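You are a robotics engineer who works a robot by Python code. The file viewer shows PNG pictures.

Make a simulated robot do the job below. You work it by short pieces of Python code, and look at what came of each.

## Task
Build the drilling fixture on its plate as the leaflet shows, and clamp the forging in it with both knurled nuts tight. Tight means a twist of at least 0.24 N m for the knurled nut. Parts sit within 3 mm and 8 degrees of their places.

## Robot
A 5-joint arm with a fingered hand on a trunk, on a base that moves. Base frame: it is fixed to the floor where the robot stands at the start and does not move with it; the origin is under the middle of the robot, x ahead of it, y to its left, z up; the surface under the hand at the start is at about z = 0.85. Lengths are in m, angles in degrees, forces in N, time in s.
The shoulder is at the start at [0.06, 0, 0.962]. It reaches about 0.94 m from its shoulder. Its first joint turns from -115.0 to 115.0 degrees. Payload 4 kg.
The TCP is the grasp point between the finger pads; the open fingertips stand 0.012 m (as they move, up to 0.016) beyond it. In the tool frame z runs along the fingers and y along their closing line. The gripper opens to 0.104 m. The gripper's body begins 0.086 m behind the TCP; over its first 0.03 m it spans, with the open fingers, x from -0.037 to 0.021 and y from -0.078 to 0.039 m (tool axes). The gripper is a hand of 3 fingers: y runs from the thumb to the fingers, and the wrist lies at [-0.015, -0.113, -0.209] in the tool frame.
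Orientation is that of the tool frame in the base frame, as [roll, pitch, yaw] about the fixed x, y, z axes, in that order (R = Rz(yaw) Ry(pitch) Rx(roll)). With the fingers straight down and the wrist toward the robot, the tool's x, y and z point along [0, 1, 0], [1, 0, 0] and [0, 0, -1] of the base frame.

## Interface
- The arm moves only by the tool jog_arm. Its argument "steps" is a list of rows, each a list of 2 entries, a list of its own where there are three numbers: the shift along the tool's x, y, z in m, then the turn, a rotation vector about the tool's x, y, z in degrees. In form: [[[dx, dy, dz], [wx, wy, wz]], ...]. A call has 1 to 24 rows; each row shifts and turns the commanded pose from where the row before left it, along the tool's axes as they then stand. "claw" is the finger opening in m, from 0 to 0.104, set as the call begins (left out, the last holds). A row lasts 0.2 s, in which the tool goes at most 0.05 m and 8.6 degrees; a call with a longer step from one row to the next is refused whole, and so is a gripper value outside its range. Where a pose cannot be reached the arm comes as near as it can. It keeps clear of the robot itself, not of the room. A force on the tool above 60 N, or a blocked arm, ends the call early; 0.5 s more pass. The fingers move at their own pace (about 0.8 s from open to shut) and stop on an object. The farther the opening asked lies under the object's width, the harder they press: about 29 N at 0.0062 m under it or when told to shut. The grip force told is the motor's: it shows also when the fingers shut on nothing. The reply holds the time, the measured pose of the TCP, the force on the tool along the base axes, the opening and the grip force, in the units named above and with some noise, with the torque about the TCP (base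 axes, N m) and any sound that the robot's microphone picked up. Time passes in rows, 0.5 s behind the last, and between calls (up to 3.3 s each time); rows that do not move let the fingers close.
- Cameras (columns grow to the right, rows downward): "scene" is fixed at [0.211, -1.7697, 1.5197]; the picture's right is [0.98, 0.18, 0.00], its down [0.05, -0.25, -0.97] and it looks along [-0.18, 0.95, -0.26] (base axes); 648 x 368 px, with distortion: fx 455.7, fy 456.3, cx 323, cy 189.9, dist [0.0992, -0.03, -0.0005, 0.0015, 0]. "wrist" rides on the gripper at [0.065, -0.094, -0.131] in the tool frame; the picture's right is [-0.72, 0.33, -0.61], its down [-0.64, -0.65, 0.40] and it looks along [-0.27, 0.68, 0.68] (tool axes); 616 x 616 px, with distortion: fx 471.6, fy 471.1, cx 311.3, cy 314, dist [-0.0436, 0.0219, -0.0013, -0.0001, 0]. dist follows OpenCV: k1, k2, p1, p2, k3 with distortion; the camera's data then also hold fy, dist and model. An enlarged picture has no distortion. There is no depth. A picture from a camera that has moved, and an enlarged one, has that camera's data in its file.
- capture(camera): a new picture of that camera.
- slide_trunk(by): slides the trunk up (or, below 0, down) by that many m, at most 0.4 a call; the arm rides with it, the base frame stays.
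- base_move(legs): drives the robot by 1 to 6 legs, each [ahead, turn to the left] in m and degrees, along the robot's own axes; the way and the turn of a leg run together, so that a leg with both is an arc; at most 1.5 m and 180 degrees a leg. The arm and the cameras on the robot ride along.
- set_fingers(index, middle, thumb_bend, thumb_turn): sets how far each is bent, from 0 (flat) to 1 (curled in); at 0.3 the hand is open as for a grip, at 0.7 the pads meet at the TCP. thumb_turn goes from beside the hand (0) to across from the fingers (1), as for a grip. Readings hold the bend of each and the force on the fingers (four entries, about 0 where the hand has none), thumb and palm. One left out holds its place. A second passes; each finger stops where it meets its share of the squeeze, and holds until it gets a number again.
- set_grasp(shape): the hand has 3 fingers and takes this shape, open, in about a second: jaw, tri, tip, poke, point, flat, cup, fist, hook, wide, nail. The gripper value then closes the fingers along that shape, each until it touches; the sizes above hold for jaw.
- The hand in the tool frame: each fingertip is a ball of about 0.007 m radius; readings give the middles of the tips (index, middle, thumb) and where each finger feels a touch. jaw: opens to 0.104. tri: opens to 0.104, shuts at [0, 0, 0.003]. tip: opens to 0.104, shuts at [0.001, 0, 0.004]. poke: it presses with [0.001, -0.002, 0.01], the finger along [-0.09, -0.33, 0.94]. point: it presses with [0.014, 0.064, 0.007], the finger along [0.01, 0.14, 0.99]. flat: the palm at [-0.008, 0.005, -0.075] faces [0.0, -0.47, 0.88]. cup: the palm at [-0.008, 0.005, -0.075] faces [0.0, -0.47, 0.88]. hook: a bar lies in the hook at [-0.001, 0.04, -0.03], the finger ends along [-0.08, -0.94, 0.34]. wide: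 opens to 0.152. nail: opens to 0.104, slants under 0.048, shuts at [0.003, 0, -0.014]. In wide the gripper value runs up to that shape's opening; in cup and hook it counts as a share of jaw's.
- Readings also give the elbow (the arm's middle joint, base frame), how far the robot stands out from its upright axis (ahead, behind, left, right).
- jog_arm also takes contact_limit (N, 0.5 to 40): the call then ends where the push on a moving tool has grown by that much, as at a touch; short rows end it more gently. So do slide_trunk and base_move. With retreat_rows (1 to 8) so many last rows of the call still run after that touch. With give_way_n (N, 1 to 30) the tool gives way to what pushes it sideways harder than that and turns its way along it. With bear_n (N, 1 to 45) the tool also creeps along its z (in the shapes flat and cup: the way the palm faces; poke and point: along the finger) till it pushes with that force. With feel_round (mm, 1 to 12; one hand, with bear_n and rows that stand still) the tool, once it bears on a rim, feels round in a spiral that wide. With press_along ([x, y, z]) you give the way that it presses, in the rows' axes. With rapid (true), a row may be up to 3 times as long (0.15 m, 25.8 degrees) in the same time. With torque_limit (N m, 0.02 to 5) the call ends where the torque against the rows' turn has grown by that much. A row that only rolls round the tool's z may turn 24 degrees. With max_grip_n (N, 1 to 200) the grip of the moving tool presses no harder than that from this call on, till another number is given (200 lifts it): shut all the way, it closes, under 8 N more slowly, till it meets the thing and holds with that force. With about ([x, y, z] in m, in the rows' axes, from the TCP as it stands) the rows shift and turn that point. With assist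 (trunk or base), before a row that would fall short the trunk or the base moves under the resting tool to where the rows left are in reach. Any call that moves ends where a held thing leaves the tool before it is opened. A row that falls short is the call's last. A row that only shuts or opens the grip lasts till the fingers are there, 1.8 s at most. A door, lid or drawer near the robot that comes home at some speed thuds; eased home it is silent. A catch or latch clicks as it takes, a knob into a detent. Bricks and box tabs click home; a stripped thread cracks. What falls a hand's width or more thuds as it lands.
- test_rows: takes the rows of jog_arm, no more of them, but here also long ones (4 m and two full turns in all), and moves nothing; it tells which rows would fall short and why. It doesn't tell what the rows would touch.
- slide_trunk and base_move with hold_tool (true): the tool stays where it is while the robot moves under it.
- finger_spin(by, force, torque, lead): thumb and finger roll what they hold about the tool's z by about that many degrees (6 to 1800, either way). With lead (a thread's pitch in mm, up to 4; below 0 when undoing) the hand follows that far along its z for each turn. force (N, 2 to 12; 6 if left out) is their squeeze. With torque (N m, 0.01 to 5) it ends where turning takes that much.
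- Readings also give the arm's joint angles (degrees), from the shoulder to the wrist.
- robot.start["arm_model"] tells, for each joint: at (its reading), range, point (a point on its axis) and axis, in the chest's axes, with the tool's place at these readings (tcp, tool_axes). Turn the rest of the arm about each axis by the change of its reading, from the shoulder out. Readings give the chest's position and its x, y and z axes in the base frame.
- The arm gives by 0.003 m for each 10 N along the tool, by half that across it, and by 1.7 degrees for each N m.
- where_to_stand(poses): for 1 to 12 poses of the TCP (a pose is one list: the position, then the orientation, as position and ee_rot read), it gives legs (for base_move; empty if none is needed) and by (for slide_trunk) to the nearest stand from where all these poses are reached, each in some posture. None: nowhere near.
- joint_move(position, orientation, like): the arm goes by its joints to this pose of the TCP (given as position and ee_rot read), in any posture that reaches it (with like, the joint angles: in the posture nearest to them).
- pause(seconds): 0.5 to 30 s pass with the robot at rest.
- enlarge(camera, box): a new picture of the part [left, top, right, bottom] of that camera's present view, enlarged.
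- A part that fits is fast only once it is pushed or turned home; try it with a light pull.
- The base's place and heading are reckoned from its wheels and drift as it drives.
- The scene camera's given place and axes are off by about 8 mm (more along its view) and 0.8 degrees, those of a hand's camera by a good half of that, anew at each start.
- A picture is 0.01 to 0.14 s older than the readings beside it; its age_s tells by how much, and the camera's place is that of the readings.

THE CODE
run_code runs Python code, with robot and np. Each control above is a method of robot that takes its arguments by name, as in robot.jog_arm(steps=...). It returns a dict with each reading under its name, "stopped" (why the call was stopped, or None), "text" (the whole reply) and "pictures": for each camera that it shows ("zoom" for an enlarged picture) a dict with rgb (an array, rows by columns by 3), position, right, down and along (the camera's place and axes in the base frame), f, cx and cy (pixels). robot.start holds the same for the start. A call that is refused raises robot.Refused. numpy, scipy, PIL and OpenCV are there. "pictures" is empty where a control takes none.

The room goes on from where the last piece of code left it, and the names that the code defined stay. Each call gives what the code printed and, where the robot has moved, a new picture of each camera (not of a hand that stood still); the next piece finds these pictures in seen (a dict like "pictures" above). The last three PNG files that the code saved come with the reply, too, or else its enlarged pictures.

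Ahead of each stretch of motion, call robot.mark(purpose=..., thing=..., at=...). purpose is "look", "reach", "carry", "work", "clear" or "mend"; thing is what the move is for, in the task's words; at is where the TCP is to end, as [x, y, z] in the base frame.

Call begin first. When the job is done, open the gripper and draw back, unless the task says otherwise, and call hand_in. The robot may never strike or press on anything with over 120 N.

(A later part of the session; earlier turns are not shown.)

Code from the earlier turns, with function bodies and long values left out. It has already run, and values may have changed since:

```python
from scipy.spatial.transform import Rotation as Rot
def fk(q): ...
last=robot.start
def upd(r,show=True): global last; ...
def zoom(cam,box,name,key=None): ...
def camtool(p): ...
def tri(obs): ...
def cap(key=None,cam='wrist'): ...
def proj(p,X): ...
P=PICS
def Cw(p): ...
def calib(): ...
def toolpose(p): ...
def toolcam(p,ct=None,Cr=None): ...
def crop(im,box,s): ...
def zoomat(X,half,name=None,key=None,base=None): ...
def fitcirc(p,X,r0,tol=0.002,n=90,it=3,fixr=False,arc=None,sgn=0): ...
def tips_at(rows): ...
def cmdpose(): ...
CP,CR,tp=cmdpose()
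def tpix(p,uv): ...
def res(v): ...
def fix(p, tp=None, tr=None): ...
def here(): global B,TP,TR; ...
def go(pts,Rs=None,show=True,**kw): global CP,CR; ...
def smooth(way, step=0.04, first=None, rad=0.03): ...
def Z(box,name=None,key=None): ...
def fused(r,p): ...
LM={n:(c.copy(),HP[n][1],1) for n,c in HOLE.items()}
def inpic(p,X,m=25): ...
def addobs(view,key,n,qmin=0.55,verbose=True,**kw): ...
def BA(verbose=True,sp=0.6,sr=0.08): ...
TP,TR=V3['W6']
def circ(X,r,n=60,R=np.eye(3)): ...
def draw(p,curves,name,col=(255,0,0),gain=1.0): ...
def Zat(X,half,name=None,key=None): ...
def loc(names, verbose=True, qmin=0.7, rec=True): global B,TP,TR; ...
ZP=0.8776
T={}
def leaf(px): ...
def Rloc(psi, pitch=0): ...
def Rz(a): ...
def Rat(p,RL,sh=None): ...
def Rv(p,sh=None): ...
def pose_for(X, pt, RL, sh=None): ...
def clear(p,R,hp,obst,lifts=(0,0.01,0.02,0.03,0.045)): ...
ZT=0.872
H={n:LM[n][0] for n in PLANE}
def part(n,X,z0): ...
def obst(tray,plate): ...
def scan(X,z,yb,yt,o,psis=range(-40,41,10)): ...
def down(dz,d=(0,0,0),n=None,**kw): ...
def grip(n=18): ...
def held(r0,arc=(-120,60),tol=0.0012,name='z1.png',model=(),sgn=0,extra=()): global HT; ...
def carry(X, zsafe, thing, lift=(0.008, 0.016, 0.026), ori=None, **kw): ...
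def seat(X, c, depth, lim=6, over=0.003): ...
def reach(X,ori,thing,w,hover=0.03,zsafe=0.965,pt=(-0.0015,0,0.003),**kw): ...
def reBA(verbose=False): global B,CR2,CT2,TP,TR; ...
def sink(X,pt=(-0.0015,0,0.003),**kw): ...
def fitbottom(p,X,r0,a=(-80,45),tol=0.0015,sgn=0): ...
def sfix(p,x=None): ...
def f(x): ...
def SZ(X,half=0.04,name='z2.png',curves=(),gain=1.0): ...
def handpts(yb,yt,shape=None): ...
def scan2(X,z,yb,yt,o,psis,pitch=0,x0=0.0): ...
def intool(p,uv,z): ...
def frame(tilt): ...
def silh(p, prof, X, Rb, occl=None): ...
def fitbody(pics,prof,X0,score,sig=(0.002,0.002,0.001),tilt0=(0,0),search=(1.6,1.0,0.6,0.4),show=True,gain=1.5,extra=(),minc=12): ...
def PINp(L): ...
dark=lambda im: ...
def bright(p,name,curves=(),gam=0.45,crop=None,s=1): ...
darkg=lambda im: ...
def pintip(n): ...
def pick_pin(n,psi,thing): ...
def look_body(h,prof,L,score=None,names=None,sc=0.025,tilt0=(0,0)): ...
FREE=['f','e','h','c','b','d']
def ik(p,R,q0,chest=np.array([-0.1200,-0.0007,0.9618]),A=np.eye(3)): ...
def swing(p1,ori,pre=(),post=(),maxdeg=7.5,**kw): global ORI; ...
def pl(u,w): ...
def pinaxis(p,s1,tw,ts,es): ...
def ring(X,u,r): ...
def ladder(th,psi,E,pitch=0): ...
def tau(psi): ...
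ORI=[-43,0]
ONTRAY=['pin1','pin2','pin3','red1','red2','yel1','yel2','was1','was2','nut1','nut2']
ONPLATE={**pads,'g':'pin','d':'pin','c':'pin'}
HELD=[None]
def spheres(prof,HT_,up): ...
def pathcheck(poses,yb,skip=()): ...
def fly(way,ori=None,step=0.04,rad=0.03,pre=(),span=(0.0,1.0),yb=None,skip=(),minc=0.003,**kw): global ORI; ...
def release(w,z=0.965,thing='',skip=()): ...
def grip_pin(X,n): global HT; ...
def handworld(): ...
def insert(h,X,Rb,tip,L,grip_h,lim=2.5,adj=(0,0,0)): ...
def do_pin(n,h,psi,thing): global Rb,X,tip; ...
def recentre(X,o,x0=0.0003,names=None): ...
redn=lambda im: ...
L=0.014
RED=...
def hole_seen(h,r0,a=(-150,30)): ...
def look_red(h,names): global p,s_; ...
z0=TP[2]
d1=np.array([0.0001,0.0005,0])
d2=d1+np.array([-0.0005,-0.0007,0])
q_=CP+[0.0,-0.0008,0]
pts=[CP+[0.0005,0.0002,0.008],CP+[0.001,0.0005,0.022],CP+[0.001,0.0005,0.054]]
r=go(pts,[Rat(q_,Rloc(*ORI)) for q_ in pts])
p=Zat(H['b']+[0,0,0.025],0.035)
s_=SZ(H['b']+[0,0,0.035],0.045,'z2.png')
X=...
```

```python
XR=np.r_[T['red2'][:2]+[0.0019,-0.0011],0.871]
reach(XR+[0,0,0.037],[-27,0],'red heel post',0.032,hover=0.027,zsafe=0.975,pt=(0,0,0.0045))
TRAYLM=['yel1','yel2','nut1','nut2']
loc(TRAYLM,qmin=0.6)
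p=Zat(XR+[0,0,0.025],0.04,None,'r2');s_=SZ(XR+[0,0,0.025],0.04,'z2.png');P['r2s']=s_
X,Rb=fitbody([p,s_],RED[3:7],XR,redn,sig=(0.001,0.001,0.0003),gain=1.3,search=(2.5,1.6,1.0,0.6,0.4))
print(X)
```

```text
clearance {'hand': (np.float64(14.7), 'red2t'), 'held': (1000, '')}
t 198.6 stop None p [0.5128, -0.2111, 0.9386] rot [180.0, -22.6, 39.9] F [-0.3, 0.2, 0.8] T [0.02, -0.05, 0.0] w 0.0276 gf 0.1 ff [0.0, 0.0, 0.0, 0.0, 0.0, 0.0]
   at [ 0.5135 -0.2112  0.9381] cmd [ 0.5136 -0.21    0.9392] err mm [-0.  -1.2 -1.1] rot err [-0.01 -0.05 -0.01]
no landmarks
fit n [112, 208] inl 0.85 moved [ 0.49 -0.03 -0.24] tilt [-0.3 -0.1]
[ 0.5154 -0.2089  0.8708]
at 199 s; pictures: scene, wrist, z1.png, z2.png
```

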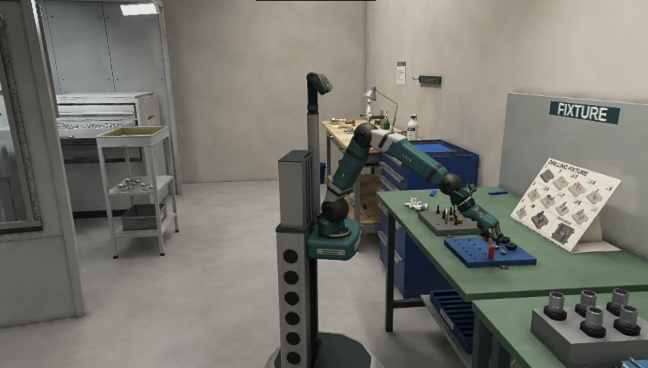

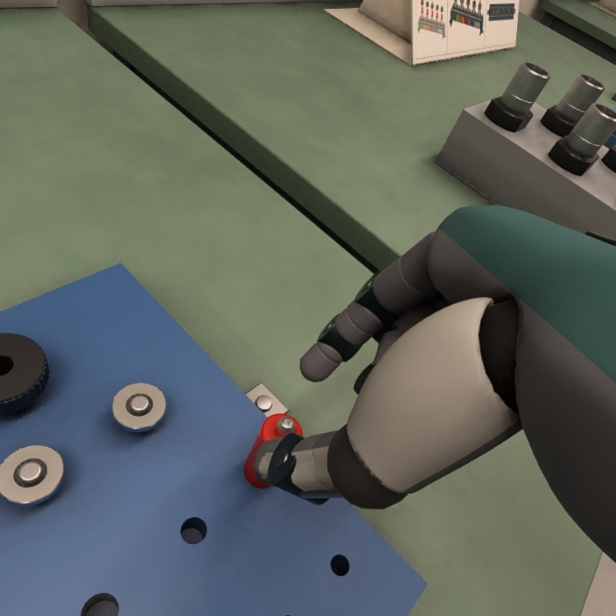

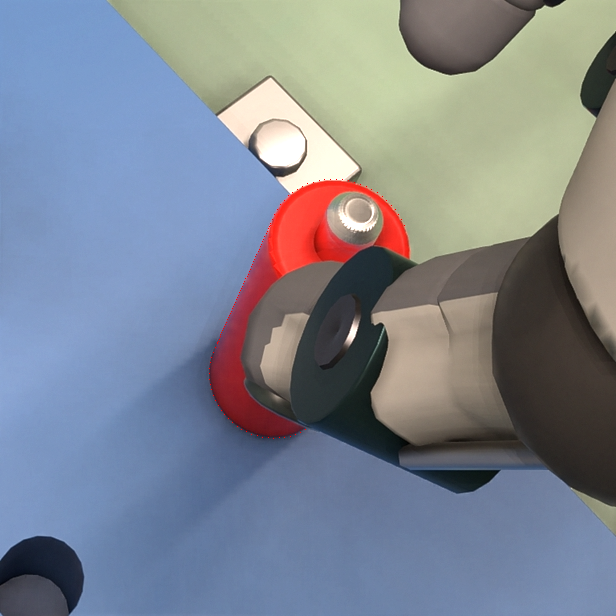

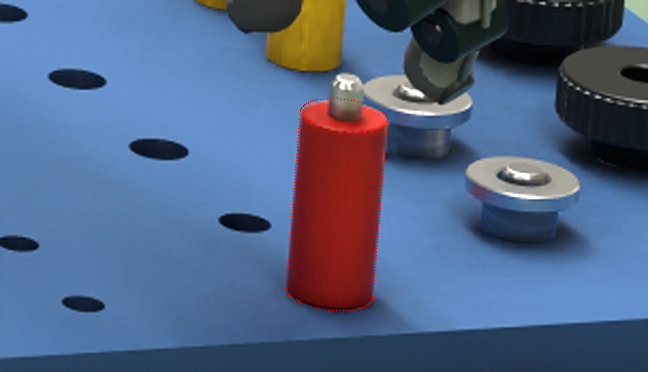

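```python
XR=X.copy()
sink(np.r_[XR[:2],XR[2]+0.036],pt=(0,0,0.0045))
p=Z([220,320,380,480],None,'held');s_=SZ(XR+[0,0,0.03],0.035,'z2.png')
X,Rb=fitbody([p,s_],RED[3:7],XR,redn,sig=(0.001,0.001,0.001),gain=1.3)
tb=TP+np.array(last['fingertips'])@TR.T
mid=tb[[0,2]].mean(0)-X;print('mid',mid*1000)
xh=np.cross(TR[:,1],[0,0,1]);xh/=np.linalg.norm(xh);print('lateral',mid@xh*1000)
if abs(mid@xh)<0.002 and np.linalg.norm(mid[:2])<0.003:
    r=grip(9)
    p=Z([220,320,380,480],None,'held');s_=SZ(XR+[0,0,0.03],0.035,'z2.png')
    X,Rb=fitbody([p,s_],RED[3:7],X,redn,sig=(0.001,0.001,0.001),gain=1.3)
    tb=TP+np.array(last['fingertips'])@TR.T
    print(X,'tips rel',(tb[[0,2]]-X)*1000,'mid',(tb[[0,2]].mean(0)-X)*1000)
```

```text
sink [  0.5   1.1 -27.2]
t 199.6 stop None p [0.514, -0.2096, 0.9115] rot [179.9, -22.5, 39.9] F [0.5, 0.0, 0.2] T [0.03, 0.0, 0.0] w 0.0276 gf 0.1 ff [0.1, 0.0, 0.0, 0.1, 0.1, 0.0]
   at [ 0.5141 -0.21    0.9113] cmd [ 0.5141 -0.2089  0.912 ] err mm [-0.  -1.2 -0.7] rot err [-0.05 -0.08  0.06]
fit n [108, 156] inl 0.91 moved [-0.13 -0.2   0.22] tilt [-0.4  0.1]
mid [ 0.3905  0.0951 36.8756]
lateral -0.3604105658717852
t 200.9 stop None p [0.5139, -0.2097, 0.9113] rot [179.9, -22.5, 39.9] F [0.7, 0.5, 0.9] T [0.0, -0.03, -0.03] w 0.0127 gf 9.3 ff [8.8, 0.0, 0.1, 0.0, 8.9, 0.1]
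   at [ 0.514  -0.2101  0.9112] cmd [ 0.5141 -0.2089  0.912 ] err mm [-0.1 -1.2 -0.8] rot err [-0.05 -0.08  0.06]
   tips [[0.001, 0.0137, 0.0042], [-0.0091, -0.0031, -0.0519], [0.0001, -0.0137, 0.0035]] touch [[0.0003, 0.009, 0.0036], None, [0.0012, -0.009, 0.0032]]
fit n [111, 138] inl 0.97 moved [0.15 0.04 0.4 ] tilt [-0.2  0.1]
[ 0.5154 -0.2091  0.8714] tips rel [[ 9.3417 -9.8786 36.334 ]
 [-9.0951 10.4207 36.623 ]] mid [ 0.1233  0.271  36.4785]
at 201 s; pictures: scene, wrist, z1.png, z2.png
```

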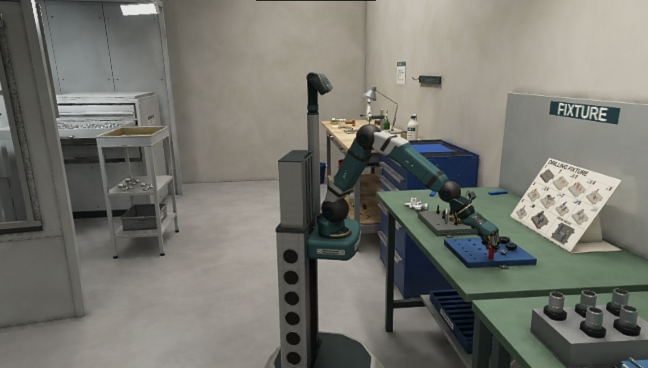

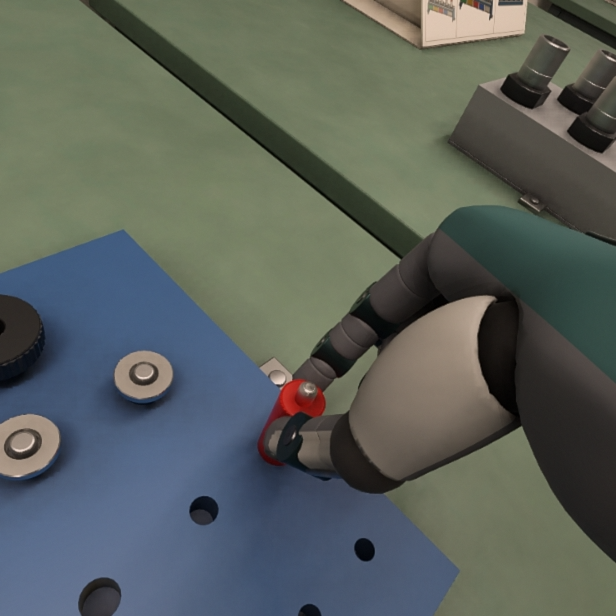

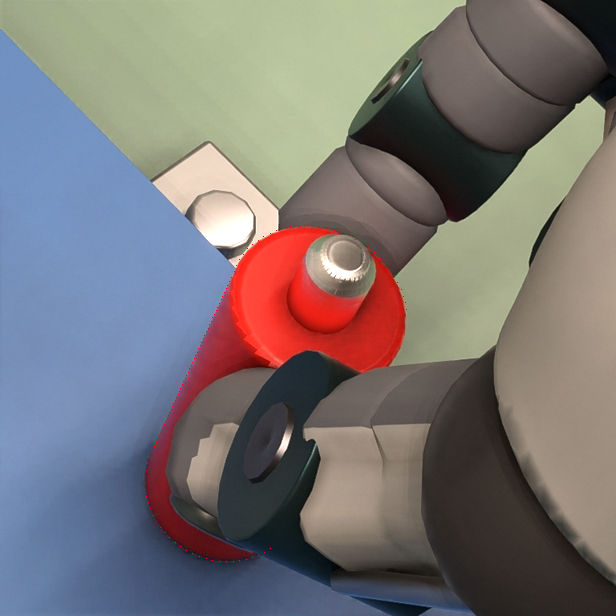

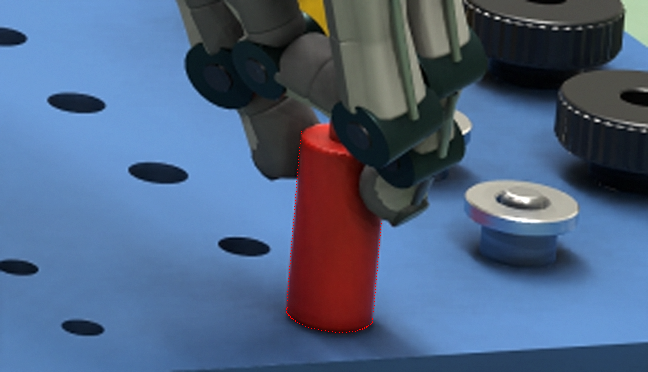

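```python
HT=TR.T@(X-TP);ONTRAY.remove('red2')
HELD[0]=spheres(RED,HT,TR.T@[0,0,1])
r=carry(H['a']+[0,0,0.014+0.005],0.985,'red heel post',lift=(0.007,0.016,0.026));print(r['fingertips'],r.get('touch'))
for n in ('L1','L2','L3'): LM[n+'t']=(H[n]+[0,0,0.020],0.0097,0)
tl=(0,0)
loc(['st1','st2','L1t','L2t','L3t'],rec=False)
p=Z([220,340,380,500],None,'held');s_=SZ(H['a']+[0,0,0.035],0.045,'z2.png');P['helds']=s_
X,Rb=fitbody([p,s_],RED[:7],TP+TR@HT,redn,gain=1.3,extra=[circ(H['a'],0.00525)],search=(2.5,1.6,1.0,0.6,0.4))
tip=X+Rb@[0,0,-L];print('tip-hole',(tip-H['a'])*1000)
```

```text
clearance {'hand': (np.float64(7.3), 'st1'), 'held': (np.float64(19.6), 'st1')}
t 204.2 stop None p [0.3605, 0.1123, 0.9374] rot [179.9, -22.6, 73.7] F [-0.8, -0.4, -0.7] T [-0.02, -0.02, -0.04] w 0.0135 gf 8.9 ff [8.8, 0.0, 0.1, 0.0, 8.7, 0.0]
   at [0.3605 0.1121 0.9374] cmd [0.3609 0.113  0.9364] err mm [-0.4 -1.   0.9] rot err [-0.13  0.03  0.09]
[[0.001, 0.0137, 0.0042], [-0.0088, -0.0033, -0.0585], [0.0001, -0.0137, 0.0035]] [[0.0002, 0.0087, 0.0036], None, [0.0006, -0.0094, 0.0038]]
loc ['st1', 'L1t', 'L2t'] [ 0.67  0.07 -0.52 -0.05 -0.08 -0.46] cost 13.0 TP-CP [ 0.28 -0.91  0.42]
fit n [103, 194] inl 0.72 moved [-1.33  0.62  1.5 ] tilt [0.5 0.9]
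tip-hole [-1.0652 -0.2528  6.9212]
at 204 s; pictures: scene, wrist, z1.png, z2.png
```

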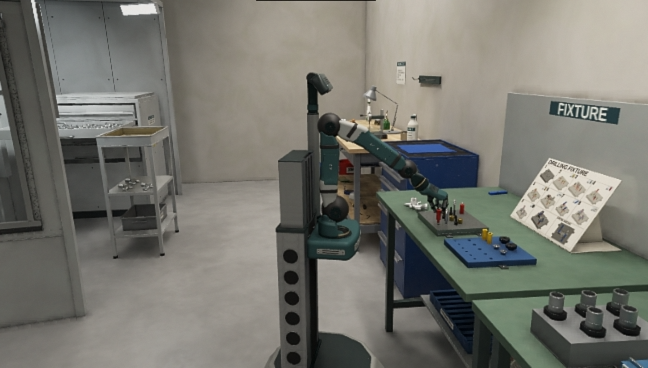

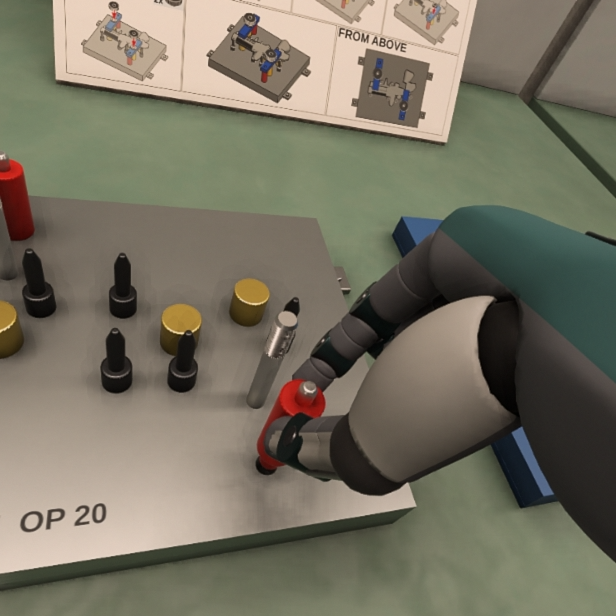

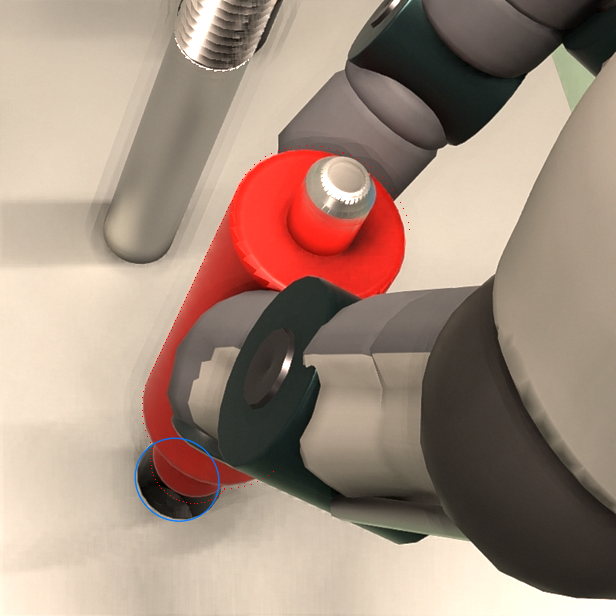

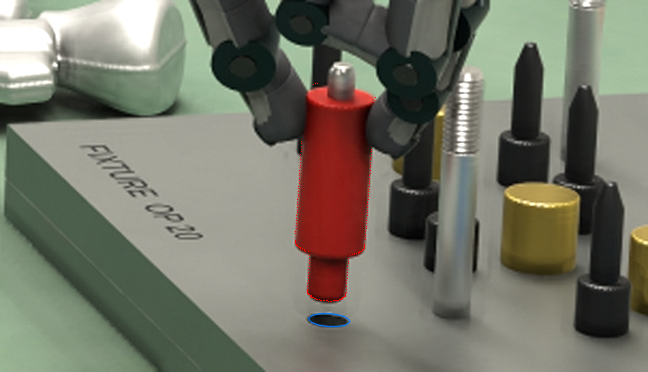

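```python
here()
print(TP,np.round(np.degrees(Rot.from_matrix(CR.T@TR).as_rotvec()),2))
ca=hole_seen('a',0.00525)
for n in ('st1','L1t','L2t'):
    pp=Zat(LM[n][0],0.014);c,r_,q=fitcirc(pp,LM[n][0],LM[n][1],tol=0.0015);print(n,(c-LM[n][0])*1000,r_*1000,q)
X=TP+TR@HT;print('by HT',(X-[0,0,L]-H['a'])*1000)
p=Z([220,340,380,500],None,'held')
X,Rb=fitbody([p,s_],RED[:7],X,redn,gain=1.3,extra=[circ(H['a'],0.00525)])
tip=X+Rb@[0,0,-L];print('tip-hole',(tip-H['a'])*1000)
pz=Zat(H['a']+[0,0,0.003],0.012);bright(pz,'z3.png',[circ(ca,0.00525),circ(tip+[0,0,0.0007],0.005)])
```

```text
[0.3605 0.1121 0.9374] [-0.13  0.03  0.09]
hole seen [-0.36 -0.31  0.  ] 1.0
st1 [-0.1689 -0.413   0.    ] 3.9569868149264207 1.0
L1t [ 0.0282 -0.2992  0.    ] 9.671736920166971 0.8222222222222222
L2t [-0.4418 -0.6719  0.    ] 9.704514631914506 0.8111111111111111
by HT [-0.3173 -0.9747  5.9397]
fit n [112, 198] inl 0.78 moved [-0.52  0.46  1.08] tilt [0.7 0.9]
tip-hole [-1.0459 -0.349   7.0191]
at 204 s; pictures: z1.png, z2.png, z3.png
```

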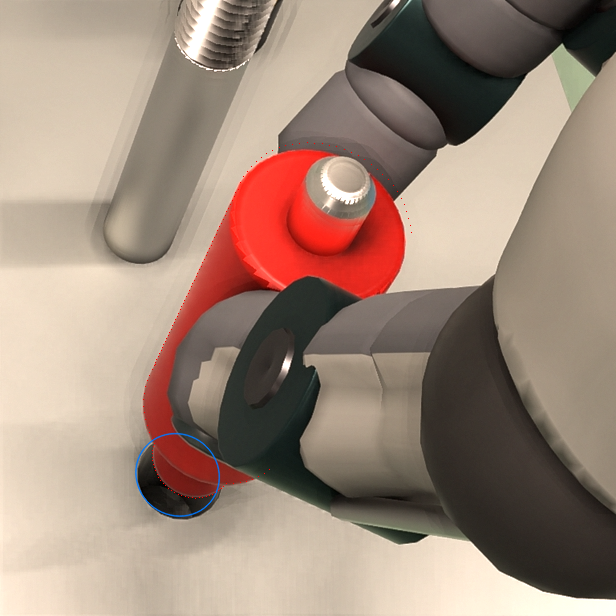

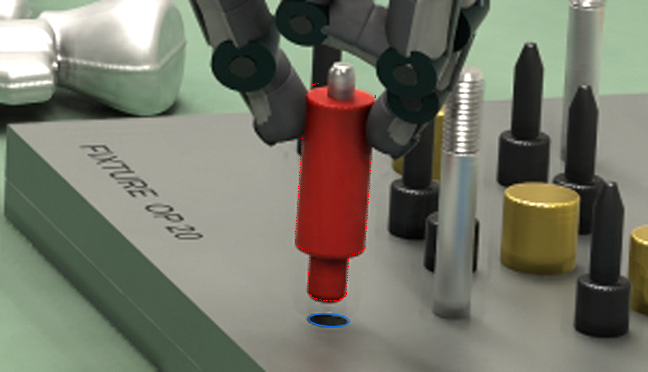

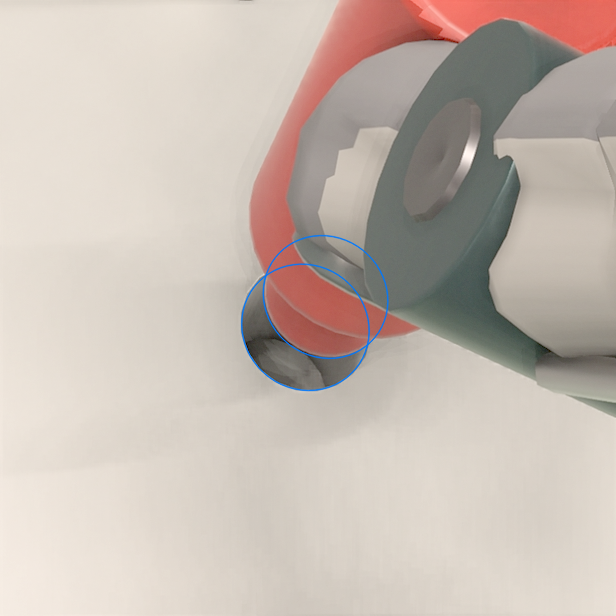

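```python
z0=TP[2];d1=np.array([0.0004,0.0001,0])
pts=[CP+d1-[0,0,z] for z in (0.0045,0.0095,0.0145,0.0185,0.0225)]
r=go(pts,[Rat(q_,Rloc(*ORI)) for q_ in pts],contact_limit=3)
print('sunk',(z0-TP[2])*1000,'of 20.5',r['fingertips'],r.get('touch'))
s_=SZ(H['a']+[0,0,0.035],0.045,'z2.png',[circ(H['a'],0.009)])
```

```text
t 205.9 stop stopped in row 5: the force on the tool changed by as much as was asked; the commanded pose now lies on the row's line, as far along as the tool got p [0.3612, 0.1132, 0.9158] rot [179.9, -22.7, 73.7] F [-0.4, 0.2, 1.2] T [0.01, 0.01, 0.0] w 0.0143 gf 9.6 ff [9.1, 0.1, 0.1, 0.0, 9.3, 0.0]
   at [0.3612 0.113  0.9161] cmd [0.3611 0.1134 0.916 ] err mm [ 0.1 -0.4  0.1] rot err [-0.1   0.1   0.09]
sunk 21.260241028358106 of 20.5 [[0.001, 0.0137, 0.0042], [-0.0088, -0.0033, -0.0585], [0.0006, -0.0153, 0.003]] [[-0.0002, 0.007, 0.004], None, [0.0002, -0.0093, 0.0027]]
at 206 s; pictures: scene, wrist, z2.png
```

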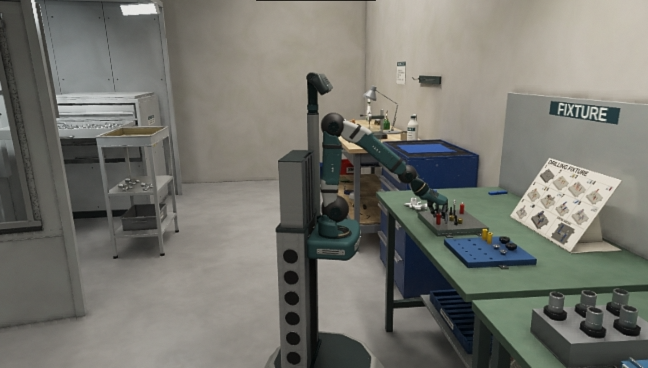

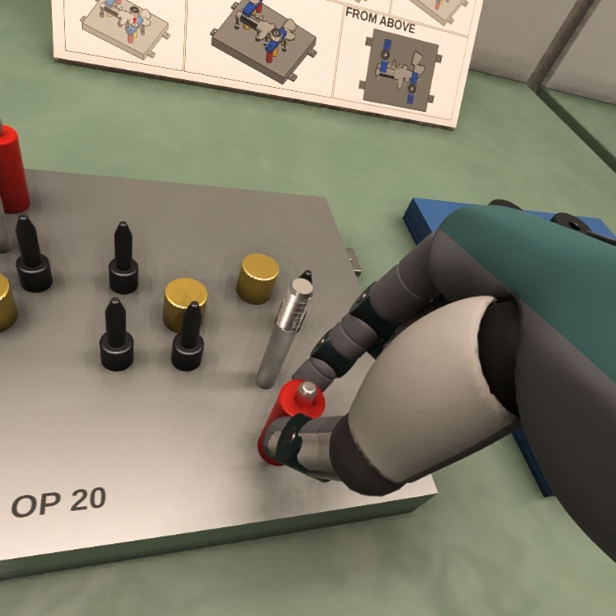

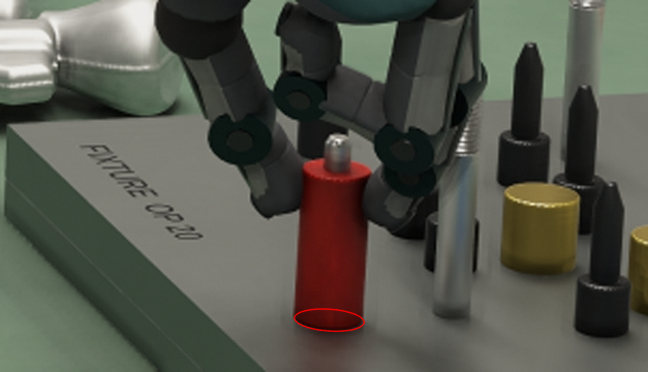

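```python
p=Z([20,0,250,120],'z3.png')
p=Z([200,0,470,135],'z4.png')
ONPLATE['a']='red';FREE.remove('a')
release(0.023,z=0.975,thing='red heel post',skip=('reda',))
s_=SZ(H['a']+[0,0,0.035],0.045,'z2.png',[circ(H['a'],0.009)])
o=obst(ONTRAY,ONPLATE)
for st in ('st1','st2'):
  for up in (0.015,0.0):
    print(st,up,scan2(H[st],ZP+0.033+up,19,19,o,[-35,-27,-20,-10,0,10,20,27],0))
for n in ('yel1','yel2'):
    print(n,scan2(T[n],ZT+0.033,22,22,obst([m for m in ONTRAY if m!=n],ONPLATE),[-35,-27,-20,-10,0,10,20,27],0))
```

```text
clearance {'hand': (np.float64(7.2), 'st1'), 'held': (1000, '')}
t 207.2 stop None p [0.3606, 0.1131, 0.9753] rot [179.9, -22.7, 73.7] F [-0.1, -0.1, -0.4] T [-0.03, 0.0, -0.02] w 0.0225 gf 0.1 ff [0.0, 0.0, 0.0, 0.1, 0.1, 0.1]
   at [0.3608 0.1126 0.9752] cmd [0.3611 0.1134 0.975 ] err mm [-0.3 -0.8  0.2] rot err [-0.14  0.11  0.16]
st1 0.015 -35:5(redat)/34 -27:5(redat)/32 -20:3(reda)/31 -10:0(reda)/30 0:-2(reda)/30 10:-1(reda)/30 20:2(reda)/28 27:3(st1)/27
st1 0.0 -35:-4(redat)/27 -27:-4(pind)/25 -20:-5(pind)/23 -10:-5(reda)/20 0:-5(reda)/19 10:-8(st1)/20 20:-10(st1)/17 27:-9(st1)/15
st2 0.015 -35:1(redb)/27 -27:-1(redb)/25 -20:-2(redb)/24 -10:-4(redbt)/23 0:-2(redbt)/23 10:0(redb)/24 20:1(ping)/25 27:1(ping)/27
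st2 0.0 -35:1(redb)/17 -27:-4(redb)/15 -20:-9(redb)/13 -10:-11(redbt)/12 0:-9(redb)/12 10:-8(st2)/13 20:-10(st2)/16 27:-9(st2)/18
yel1 -35:1(yel2)/142 -27:7(yel2)/144 -20:11(yel2)/146 -10:16(yel2)/149 0:22(yel2)/151 10:27(yel2)/153 20:30(yel2)/154 27:27(yel2)/148
yel2 -35:6(yel1)/181 -27:10(yel1)/183 -20:13(yel1)/185 -10:16(nut1)/187 0:14(nut1)/189 10:12(nut1)/191 20:12(nut1)/189 27:12(nut1)/182
at 207 s; pictures: scene, wrist, z3.png, z4.png, z2.png
```

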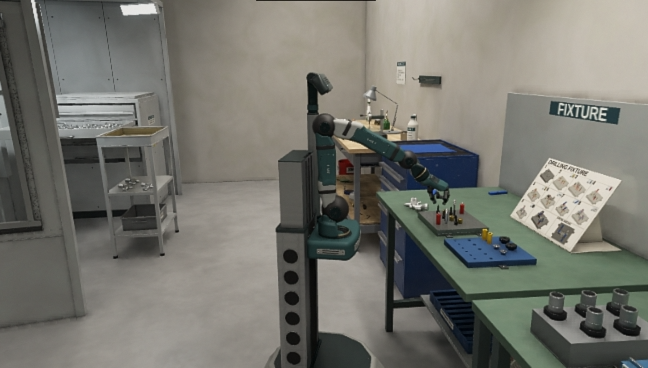

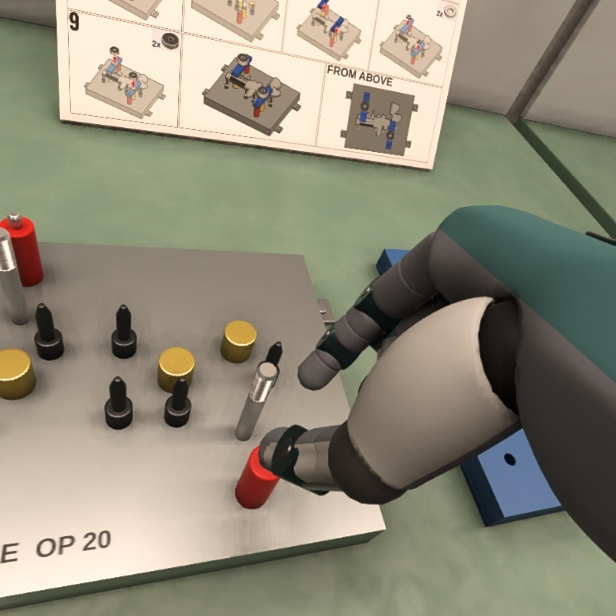

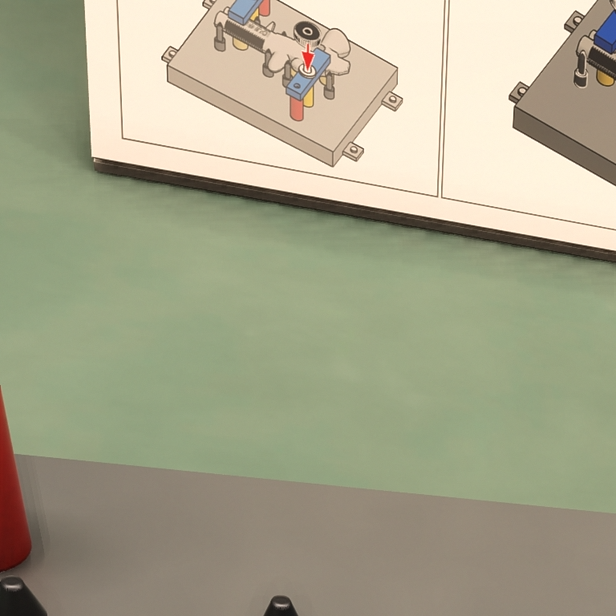

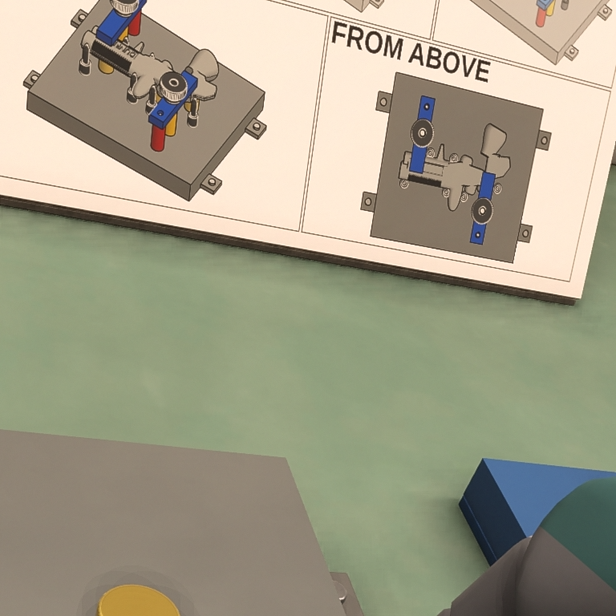

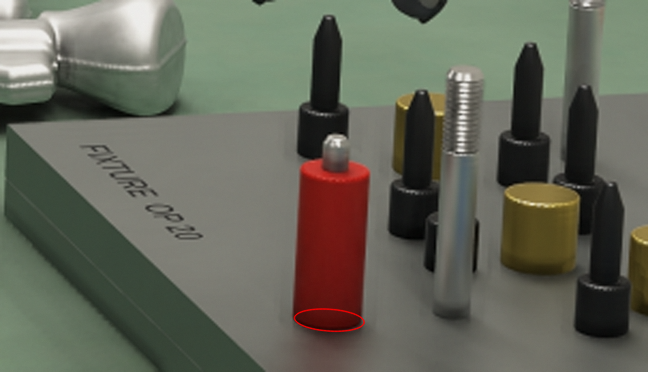

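```python
for st in ('st1','st2'):
  for up in (0.022,0.019):
    print(st,up,scan2(H[st],ZP+0.033+up,19,19,o,[-10,0,10,20],0))
YEL=[(0,0.008),(0.0005,0.0085),(0.0395,0.0085),(0.040,0.008)]
yeln=lambda im:(im[...,0]+im[...,1])*0.6-1.2*im[...,2]
XS=np.r_[T['yel1'][:2],0.871]
reach(XS+[0,0,0.034],[8,0],'yellow sleeve',0.031,hover=0.024,zsafe=0.975,pt=(0,0,0.0045))
loc(TRAYLM+['th1','th2'],qmin=0.6)
p=Zat(XS+[0,0,0.022],0.035,None,'y1');s_=SZ(XS+[0,0,0.025],0.04,'z2.png')
X,Rb=fitbody([p,s_],YEL,XS,yeln,sig=(0.001,0.001,0.0003),gain=1.3,search=(2.5,1.6,1.0,0.6,0.4))
print(X)
```

```text
st1 0.022 -10:5(reda)/35 0:4(reda)/35 10:4(reda)/35 20:6(reda)/34
st1 0.019 -10:2(reda)/33 0:1(reda)/33 10:2(reda)/33 20:3(reda)/31
st2 0.022 -10:1(redbt)/29 0:3(redbt)/29 10:4(redb)/30 20:6(redb)/31
st2 0.019 -10:-1(redbt)/26 0:0(redb)/26 10:2(redb)/27 20:4(redb)/29
   clearance {'hand': (np.float64(15.9), 'yel1'), 'held': (1000, '')}
t 209.1 stop None p [0.5221, -0.0268, 0.9345] rot [180.0, 6.2, 94.6] F [0.4, 0.1, -0.4] T [0.04, 0.02, 0.02] w 0.0302 gf 0.1 ff [0.1, 0.1, 0.0, 0.0, 0.1, 0.0]
   at [ 0.5217 -0.0277  0.9351] cmd [ 0.5216 -0.0263  0.9335] err mm [ 0.1 -1.4  1.7] rot err [-0.02 -0.16 -0.03]
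  skip yel2 9.2 0.24
  skip nut1 5.85 0.34
  skip nut2 4.49 0.31
loc ['yel1', 'th1', 'th2'] [-0.24  0.41 -0.03  0.07 -0.21  0.18] cost 16.2 TP-CP [-0.15 -1.03  1.63]
fit n [191, 205] inl 0.96 moved [-0.09 -0.1   0.29] tilt [-0.1  0.2]
[ 0.5215 -0.0269  0.8713]
at 209 s; pictures: scene, wrist, z1.png, z2.png
```

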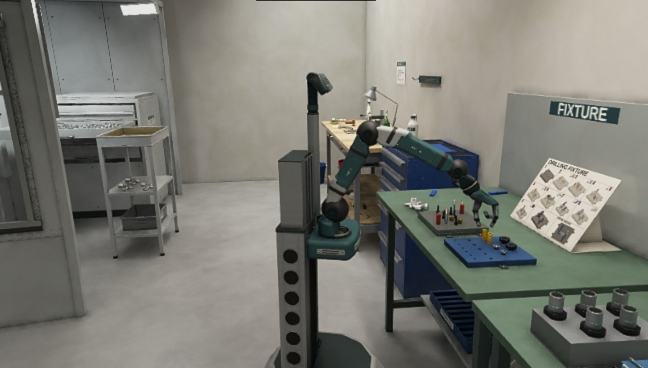

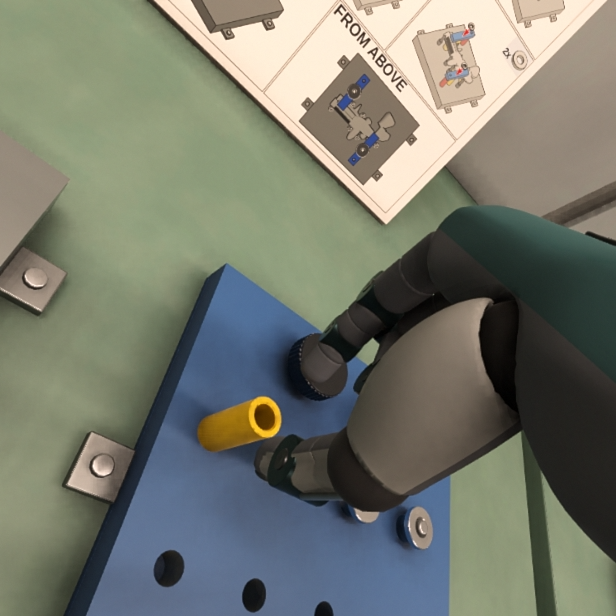

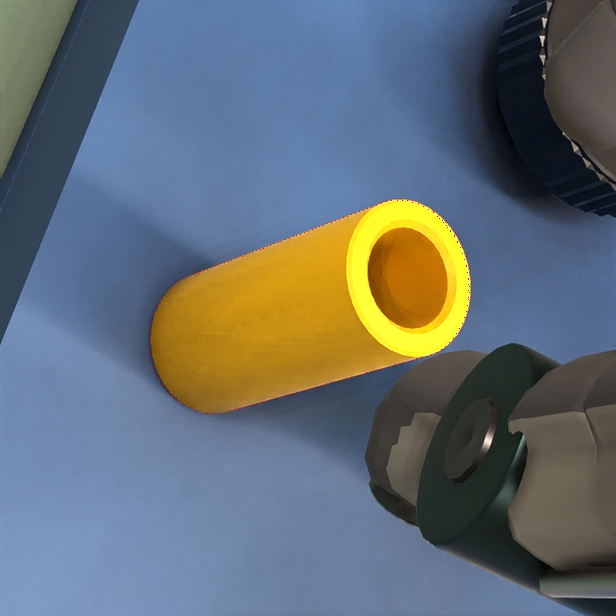

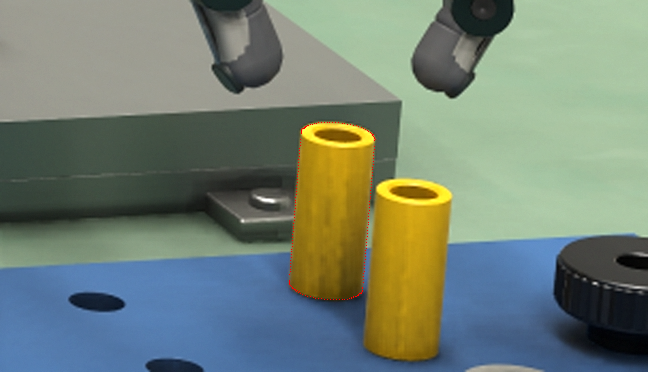

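```python
def pick_cyl(X0,prof,score,hg,n,force=9):
    global X,Rb,HT,p,s_
    sink(np.r_[X0[:2],X0[2]+hg],pt=(0,0,0.0045))
    p=Z([200,320,370,490],None,'held');s_=SZ(X0+[0,0,0.025],0.035,'z2.png')
    X,Rb=fitbody([p,s_],prof,X0,score,sig=(0.001,0.001,0.001),gain=1.3)
    tb=TP+np.array(last['fingertips'])@TR.T
    mid=tb[[0,2]].mean(0)-X;print('mid',mid*1000)
    xh=np.cross(TR[:,1],[0,0,1]);xh/=np.linalg.norm(xh);print('lateral',mid@xh*1000)
    if abs(mid@xh)>0.002 or np.linalg.norm(mid[:2])>0.003: return False
    r=grip(force)
    p=Z([200,320,370,490],None,'held');s_=SZ(X0+[0,0,0.025],0.035,'z2.png')
    X,Rb=fitbody([p,s_],prof,X,score,sig=(0.001,0.001,0.001),gain=1.3)
    tb=TP+np.array(last['fingertips'])@TR.T
    print(X,'tips rel',(tb[[0,2]]-X)*1000,'mid',(tb[[0,2]].mean(0)-X)*1000)
    HT=TR.T@(X-TP);ONTRAY.remove(n);HELD[0]=spheres(prof,HT,TR.T@[0,0,1])
    return r['finger forces'][0]>3
def look_sleeve(st,names):
    global X,Rb,p,s_
    loc(names,rec=False)
    top=np.r_[H[st][:2],0.9456]
    p=Z([190,330,360,500],None,'held');s_=SZ(top+[0,0,0.015],0.04,'z2.png')
    X,Rb=fitbody([p,s_],YEL,TP+TR@HT,yeln,gain=1.3,extra=[circ(top,0.004),circ(top-[0,0,0.001],0.005)],search=(2.5,1.6,1.0,0.6,0.4))
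    print('bottom-stud top',(X-top)*1000,'by HT',(TP+TR@HT-top)*1000)
if pick_cyl(X.copy(),YEL,yeln,0.034,'yel1'):
    r=carry(np.r_[H['st2'][:2],0.9456+0.006],1.012,'yellow sleeve',lift=(0.008,0.018,0.03,0.042));print(r['fingertips'],r.get('touch'))
    look_sleeve('st2',['L3t','L1t'])
```

```text
sink [  0.1   0.9 -25.3]
t 210.0 stop None p [0.5217, -0.0262, 0.9099] rot [180.0, 6.2, 94.6] F [0.4, -0.3, -0.1] T [0.0, 0.0, 0.01] w 0.0302 gf 0.0 ff [0.0, 0.1, 0.0, 0.0, 0.0, 0.0]
   at [ 0.5225 -0.0271  0.9109] cmd [ 0.5217 -0.0254  0.9081] err mm [ 0.8 -1.8  2.7] rot err [-0.03 -0.15  0.06]
fit n [150, 207] inl 0.91 moved [-0.1  -0.48  0.25] tilt [0.1 0.2]
mid [ 0.0525 -0.6706 35.5449]
lateral 0.6726798437563921
t 211.5 stop None p [0.5217, -0.0261, 0.9097] rot [180.0, 6.2, 94.6] F [0.4, 0.1, 0.0] T [0.02, -0.02, -0.02] w 0.0137 gf 9.2 ff [8.3, 0.1, 0.0, 0.1, 8.4, 0.1]
   at [ 0.5224 -0.0271  0.9105] cmd [ 0.5217 -0.0254  0.9081] err mm [ 0.7 -1.7  2.4] rot err [-0.02 -0.15  0.06]
   tips [[0.0005, 0.0105, 0.003], [-0.0077, -0.0029, -0.0519], [0.0, -0.0155, 0.0015]] touch [[0.0009, 0.0057, 0.0042], None, [0.0004, -0.0089, 0.0021]]
fit n [131, 160] inl 0.95 moved [-0.82  0.27  0.79] tilt [0.3 1.3]
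[ 0.5206 -0.0271  0.8723] tips rel [[ 12.2146   1.0448  35.1456]
 [-13.6729  -1.4026  36.6771]] mid [-0.7292 -0.1789 35.9114]
   clearance {'hand': (np.float64(24.8), 'yel2'), 'held': (np.float64(2.6), 'st2')}
Traceback (most recent call last):
  File "code134", line 25, in <module>
    r=carry(np.r_[H['st2'][:2],0.9456+0.006],1.012,'yellow sleeve',lift=(0.008,0.018,0.03,0.042));print(r['fingertips'],r.get('touch'))
  File "code33", line 22, in carry
    return fly([[CP[0],CP[1],zsafe],[g[0],g[1],zsafe],g],pre=[CP+[0,0,d] for d in lift],step=0.04,rad=0.025,ori=ori,**kw)
  File "code103", line 38, in fly
    assert res['held'][0]>minc and (res['hand'][0]>0.001 or res['hand'][1][:3]=='pad'),res
           ^^^^^^^^^^^^^^^^^^^^^^^^^^^^^^^^^^^^^^^^^^^^^^^^^^^^^^^^^^^^^^^^^^^^^^^^^^^
AssertionError: {'hand': (np.float64(0.024800238558171546), 'yel2'), 'held': (np.float64(0.0025999821817648885), 'st2')}
at 212 s; pictures: scene, wrist, z1.png, z2.png
```

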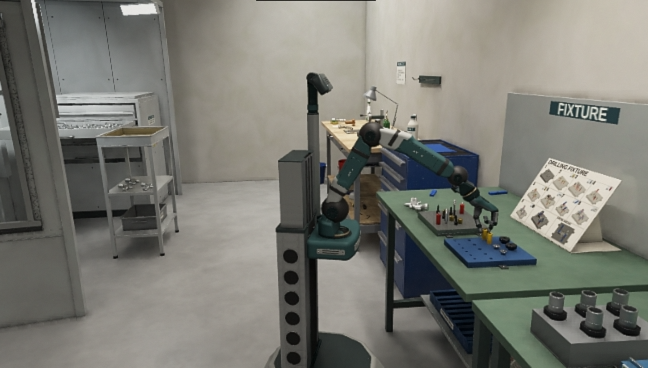

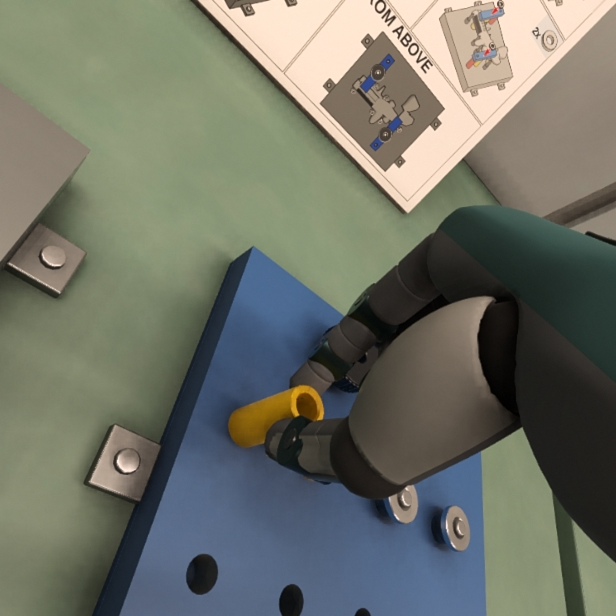

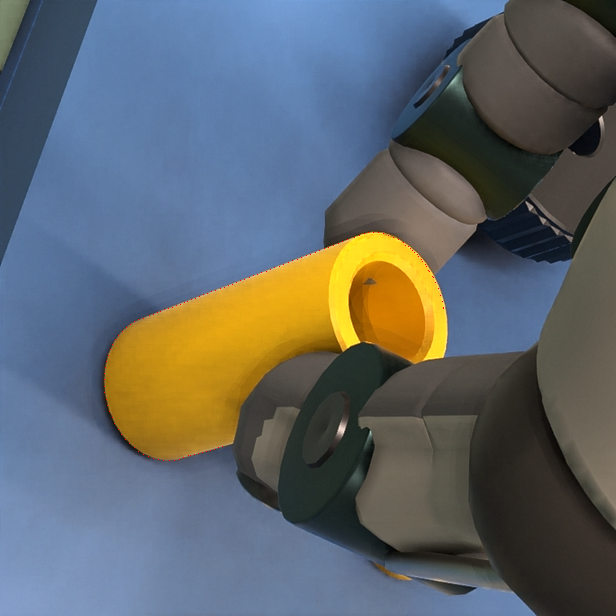

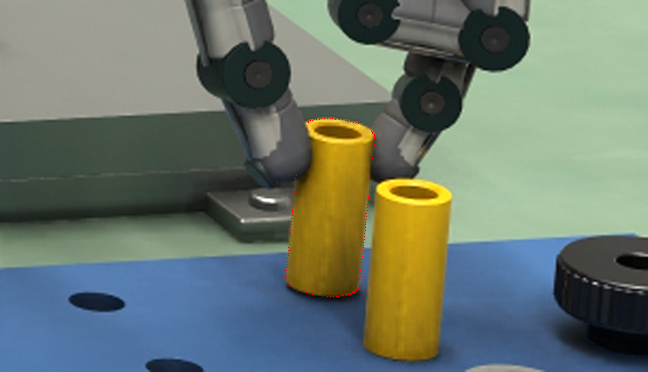

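```python
r=carry(np.r_[H['st2'][:2],0.9456+0.006],1.012,'yellow sleeve',lift=(0.008,0.018,0.03,0.042),minc=0.002);print(r['fingertips'],r.get('touch'))
look_sleeve('st2',['L3t','L1t'])
```

```text
clearance {'hand': (np.float64(24.8), 'yel2'), 'held': (np.float64(2.6), 'st2')}
t 214.8 stop None p [0.4417, 0.2662, 0.9911] rot [180.0, 6.0, 125.1] F [0.1, 0.6, -0.2] T [-0.02, 0.0, -0.01] w 0.0104 gf 9.0 ff [7.8, 0.2, 0.0, 0.0, 7.9, 0.0]
   at [0.4417 0.2658 0.9907] cmd [0.4413 0.2661 0.9898] err mm [ 0.3 -0.3  1. ] rot err [0.04 0.02 0.09]
[[0.0005, 0.0105, 0.003], [-0.0083, -0.0023, -0.059], [0.001, -0.0138, 0.0026]] [[0.0014, 0.0069, 0.0039], None, [0.0009, -0.0087, 0.0031]]
  skip L3t 9.78 0.66
no landmarks
fit n [129, 152] inl 0.97 moved [-0.58  0.35 -0.31] tilt [-1.1  2.5]
bottom-stud top [-0.2612  0.0308  6.6416] by HT [ 0.3194 -0.3163  6.9538]
at 215 s; pictures: scene, wrist, z1.png, z2.png
```

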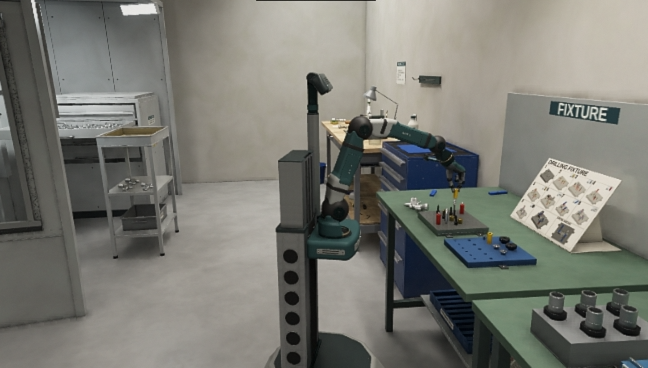

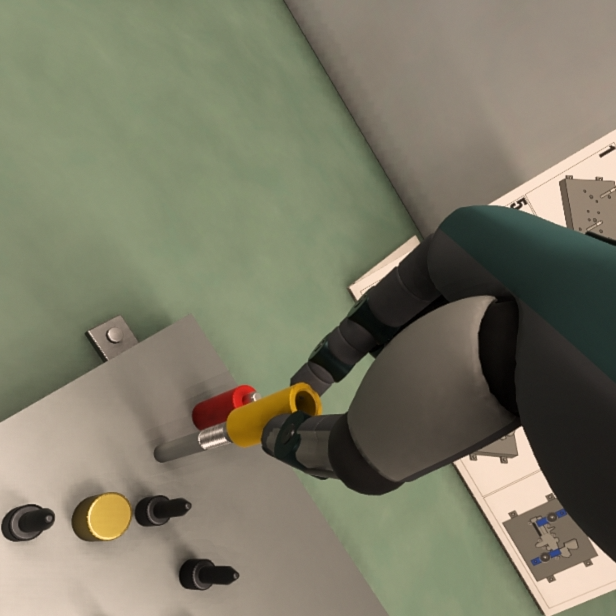

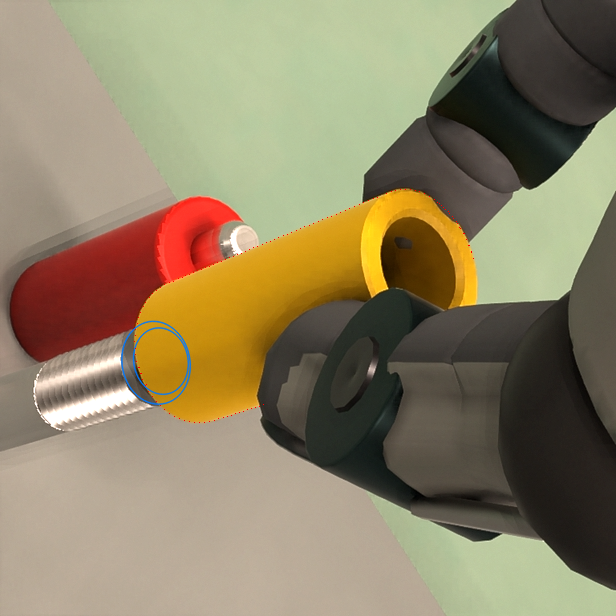

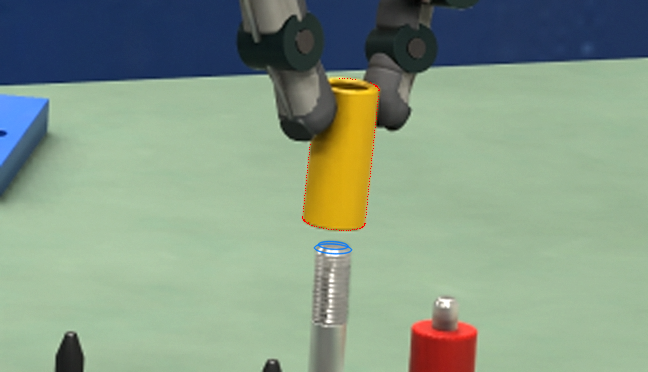

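```python
def over_stud(st,X,Rb,adj=(0,0,0),up=0.021,lim=4):
    top=np.r_[H[st][:2],0.9456];e=top-X;gap=-e[2];e[2]=0;e=e+adj
    n=np.linalg.norm(e);d1=e*(max(n*0.6,n-0.0004)/max(n,1e-9))
    t_=Rb[:,2]*0.035;t_[2]=0;d2=d1-t_;z0=TP[2];tot=gap+0.068-up
    pts=[CP+d1-[0,0,gap-0.002],CP+d1-[0,0,gap+0.004],CP+(d1+d2)/2-[0,0,gap+0.014],CP+d2-[0,0,gap+0.027],CP+d2-[0,0,gap+0.038],CP+d2-[0,0,tot]]
    r=go(pts,[Rat(q_,Rloc(*ORI)) for q_ in pts],contact_limit=lim)
    print('sunk %.1f of %.1f'%((z0-TP[2])*1000,tot*1000),r['fingertips'],r.get('touch'))
    SZ(H[st]*[1,1,0]+[0,0,0.92],0.045,'z2.png')
over_stud('st2',X,Rb,adj=np.array([-0.0003,-0.0002,0]))
```

```text
t 217.4 stop None p [0.4397, 0.265, 0.9372] rot [179.9, 6.1, 125.0] F [1.6, 2.7, 0.7] T [0.04, -0.02, -0.02] w 0.0104 gf 9.0 ff [9.4, 0.0, 0.0, 0.0, 7.0, 0.0]
   at [0.4397 0.2643 0.9364] cmd [0.4398 0.2653 0.9361] err mm [-0.1 -1.   0.3] rot err [ 0.   -0.02  0.18]
sunk 54.3 of 53.6 [[0.0005, 0.0105, 0.003], [-0.0083, -0.0023, -0.059], [0.001, -0.0138, 0.0026]] [[0.0015, 0.0064, 0.0031], None, [0.0002, -0.0093, 0.003]]
at 217 s; pictures: scene, wrist, z2.png
```

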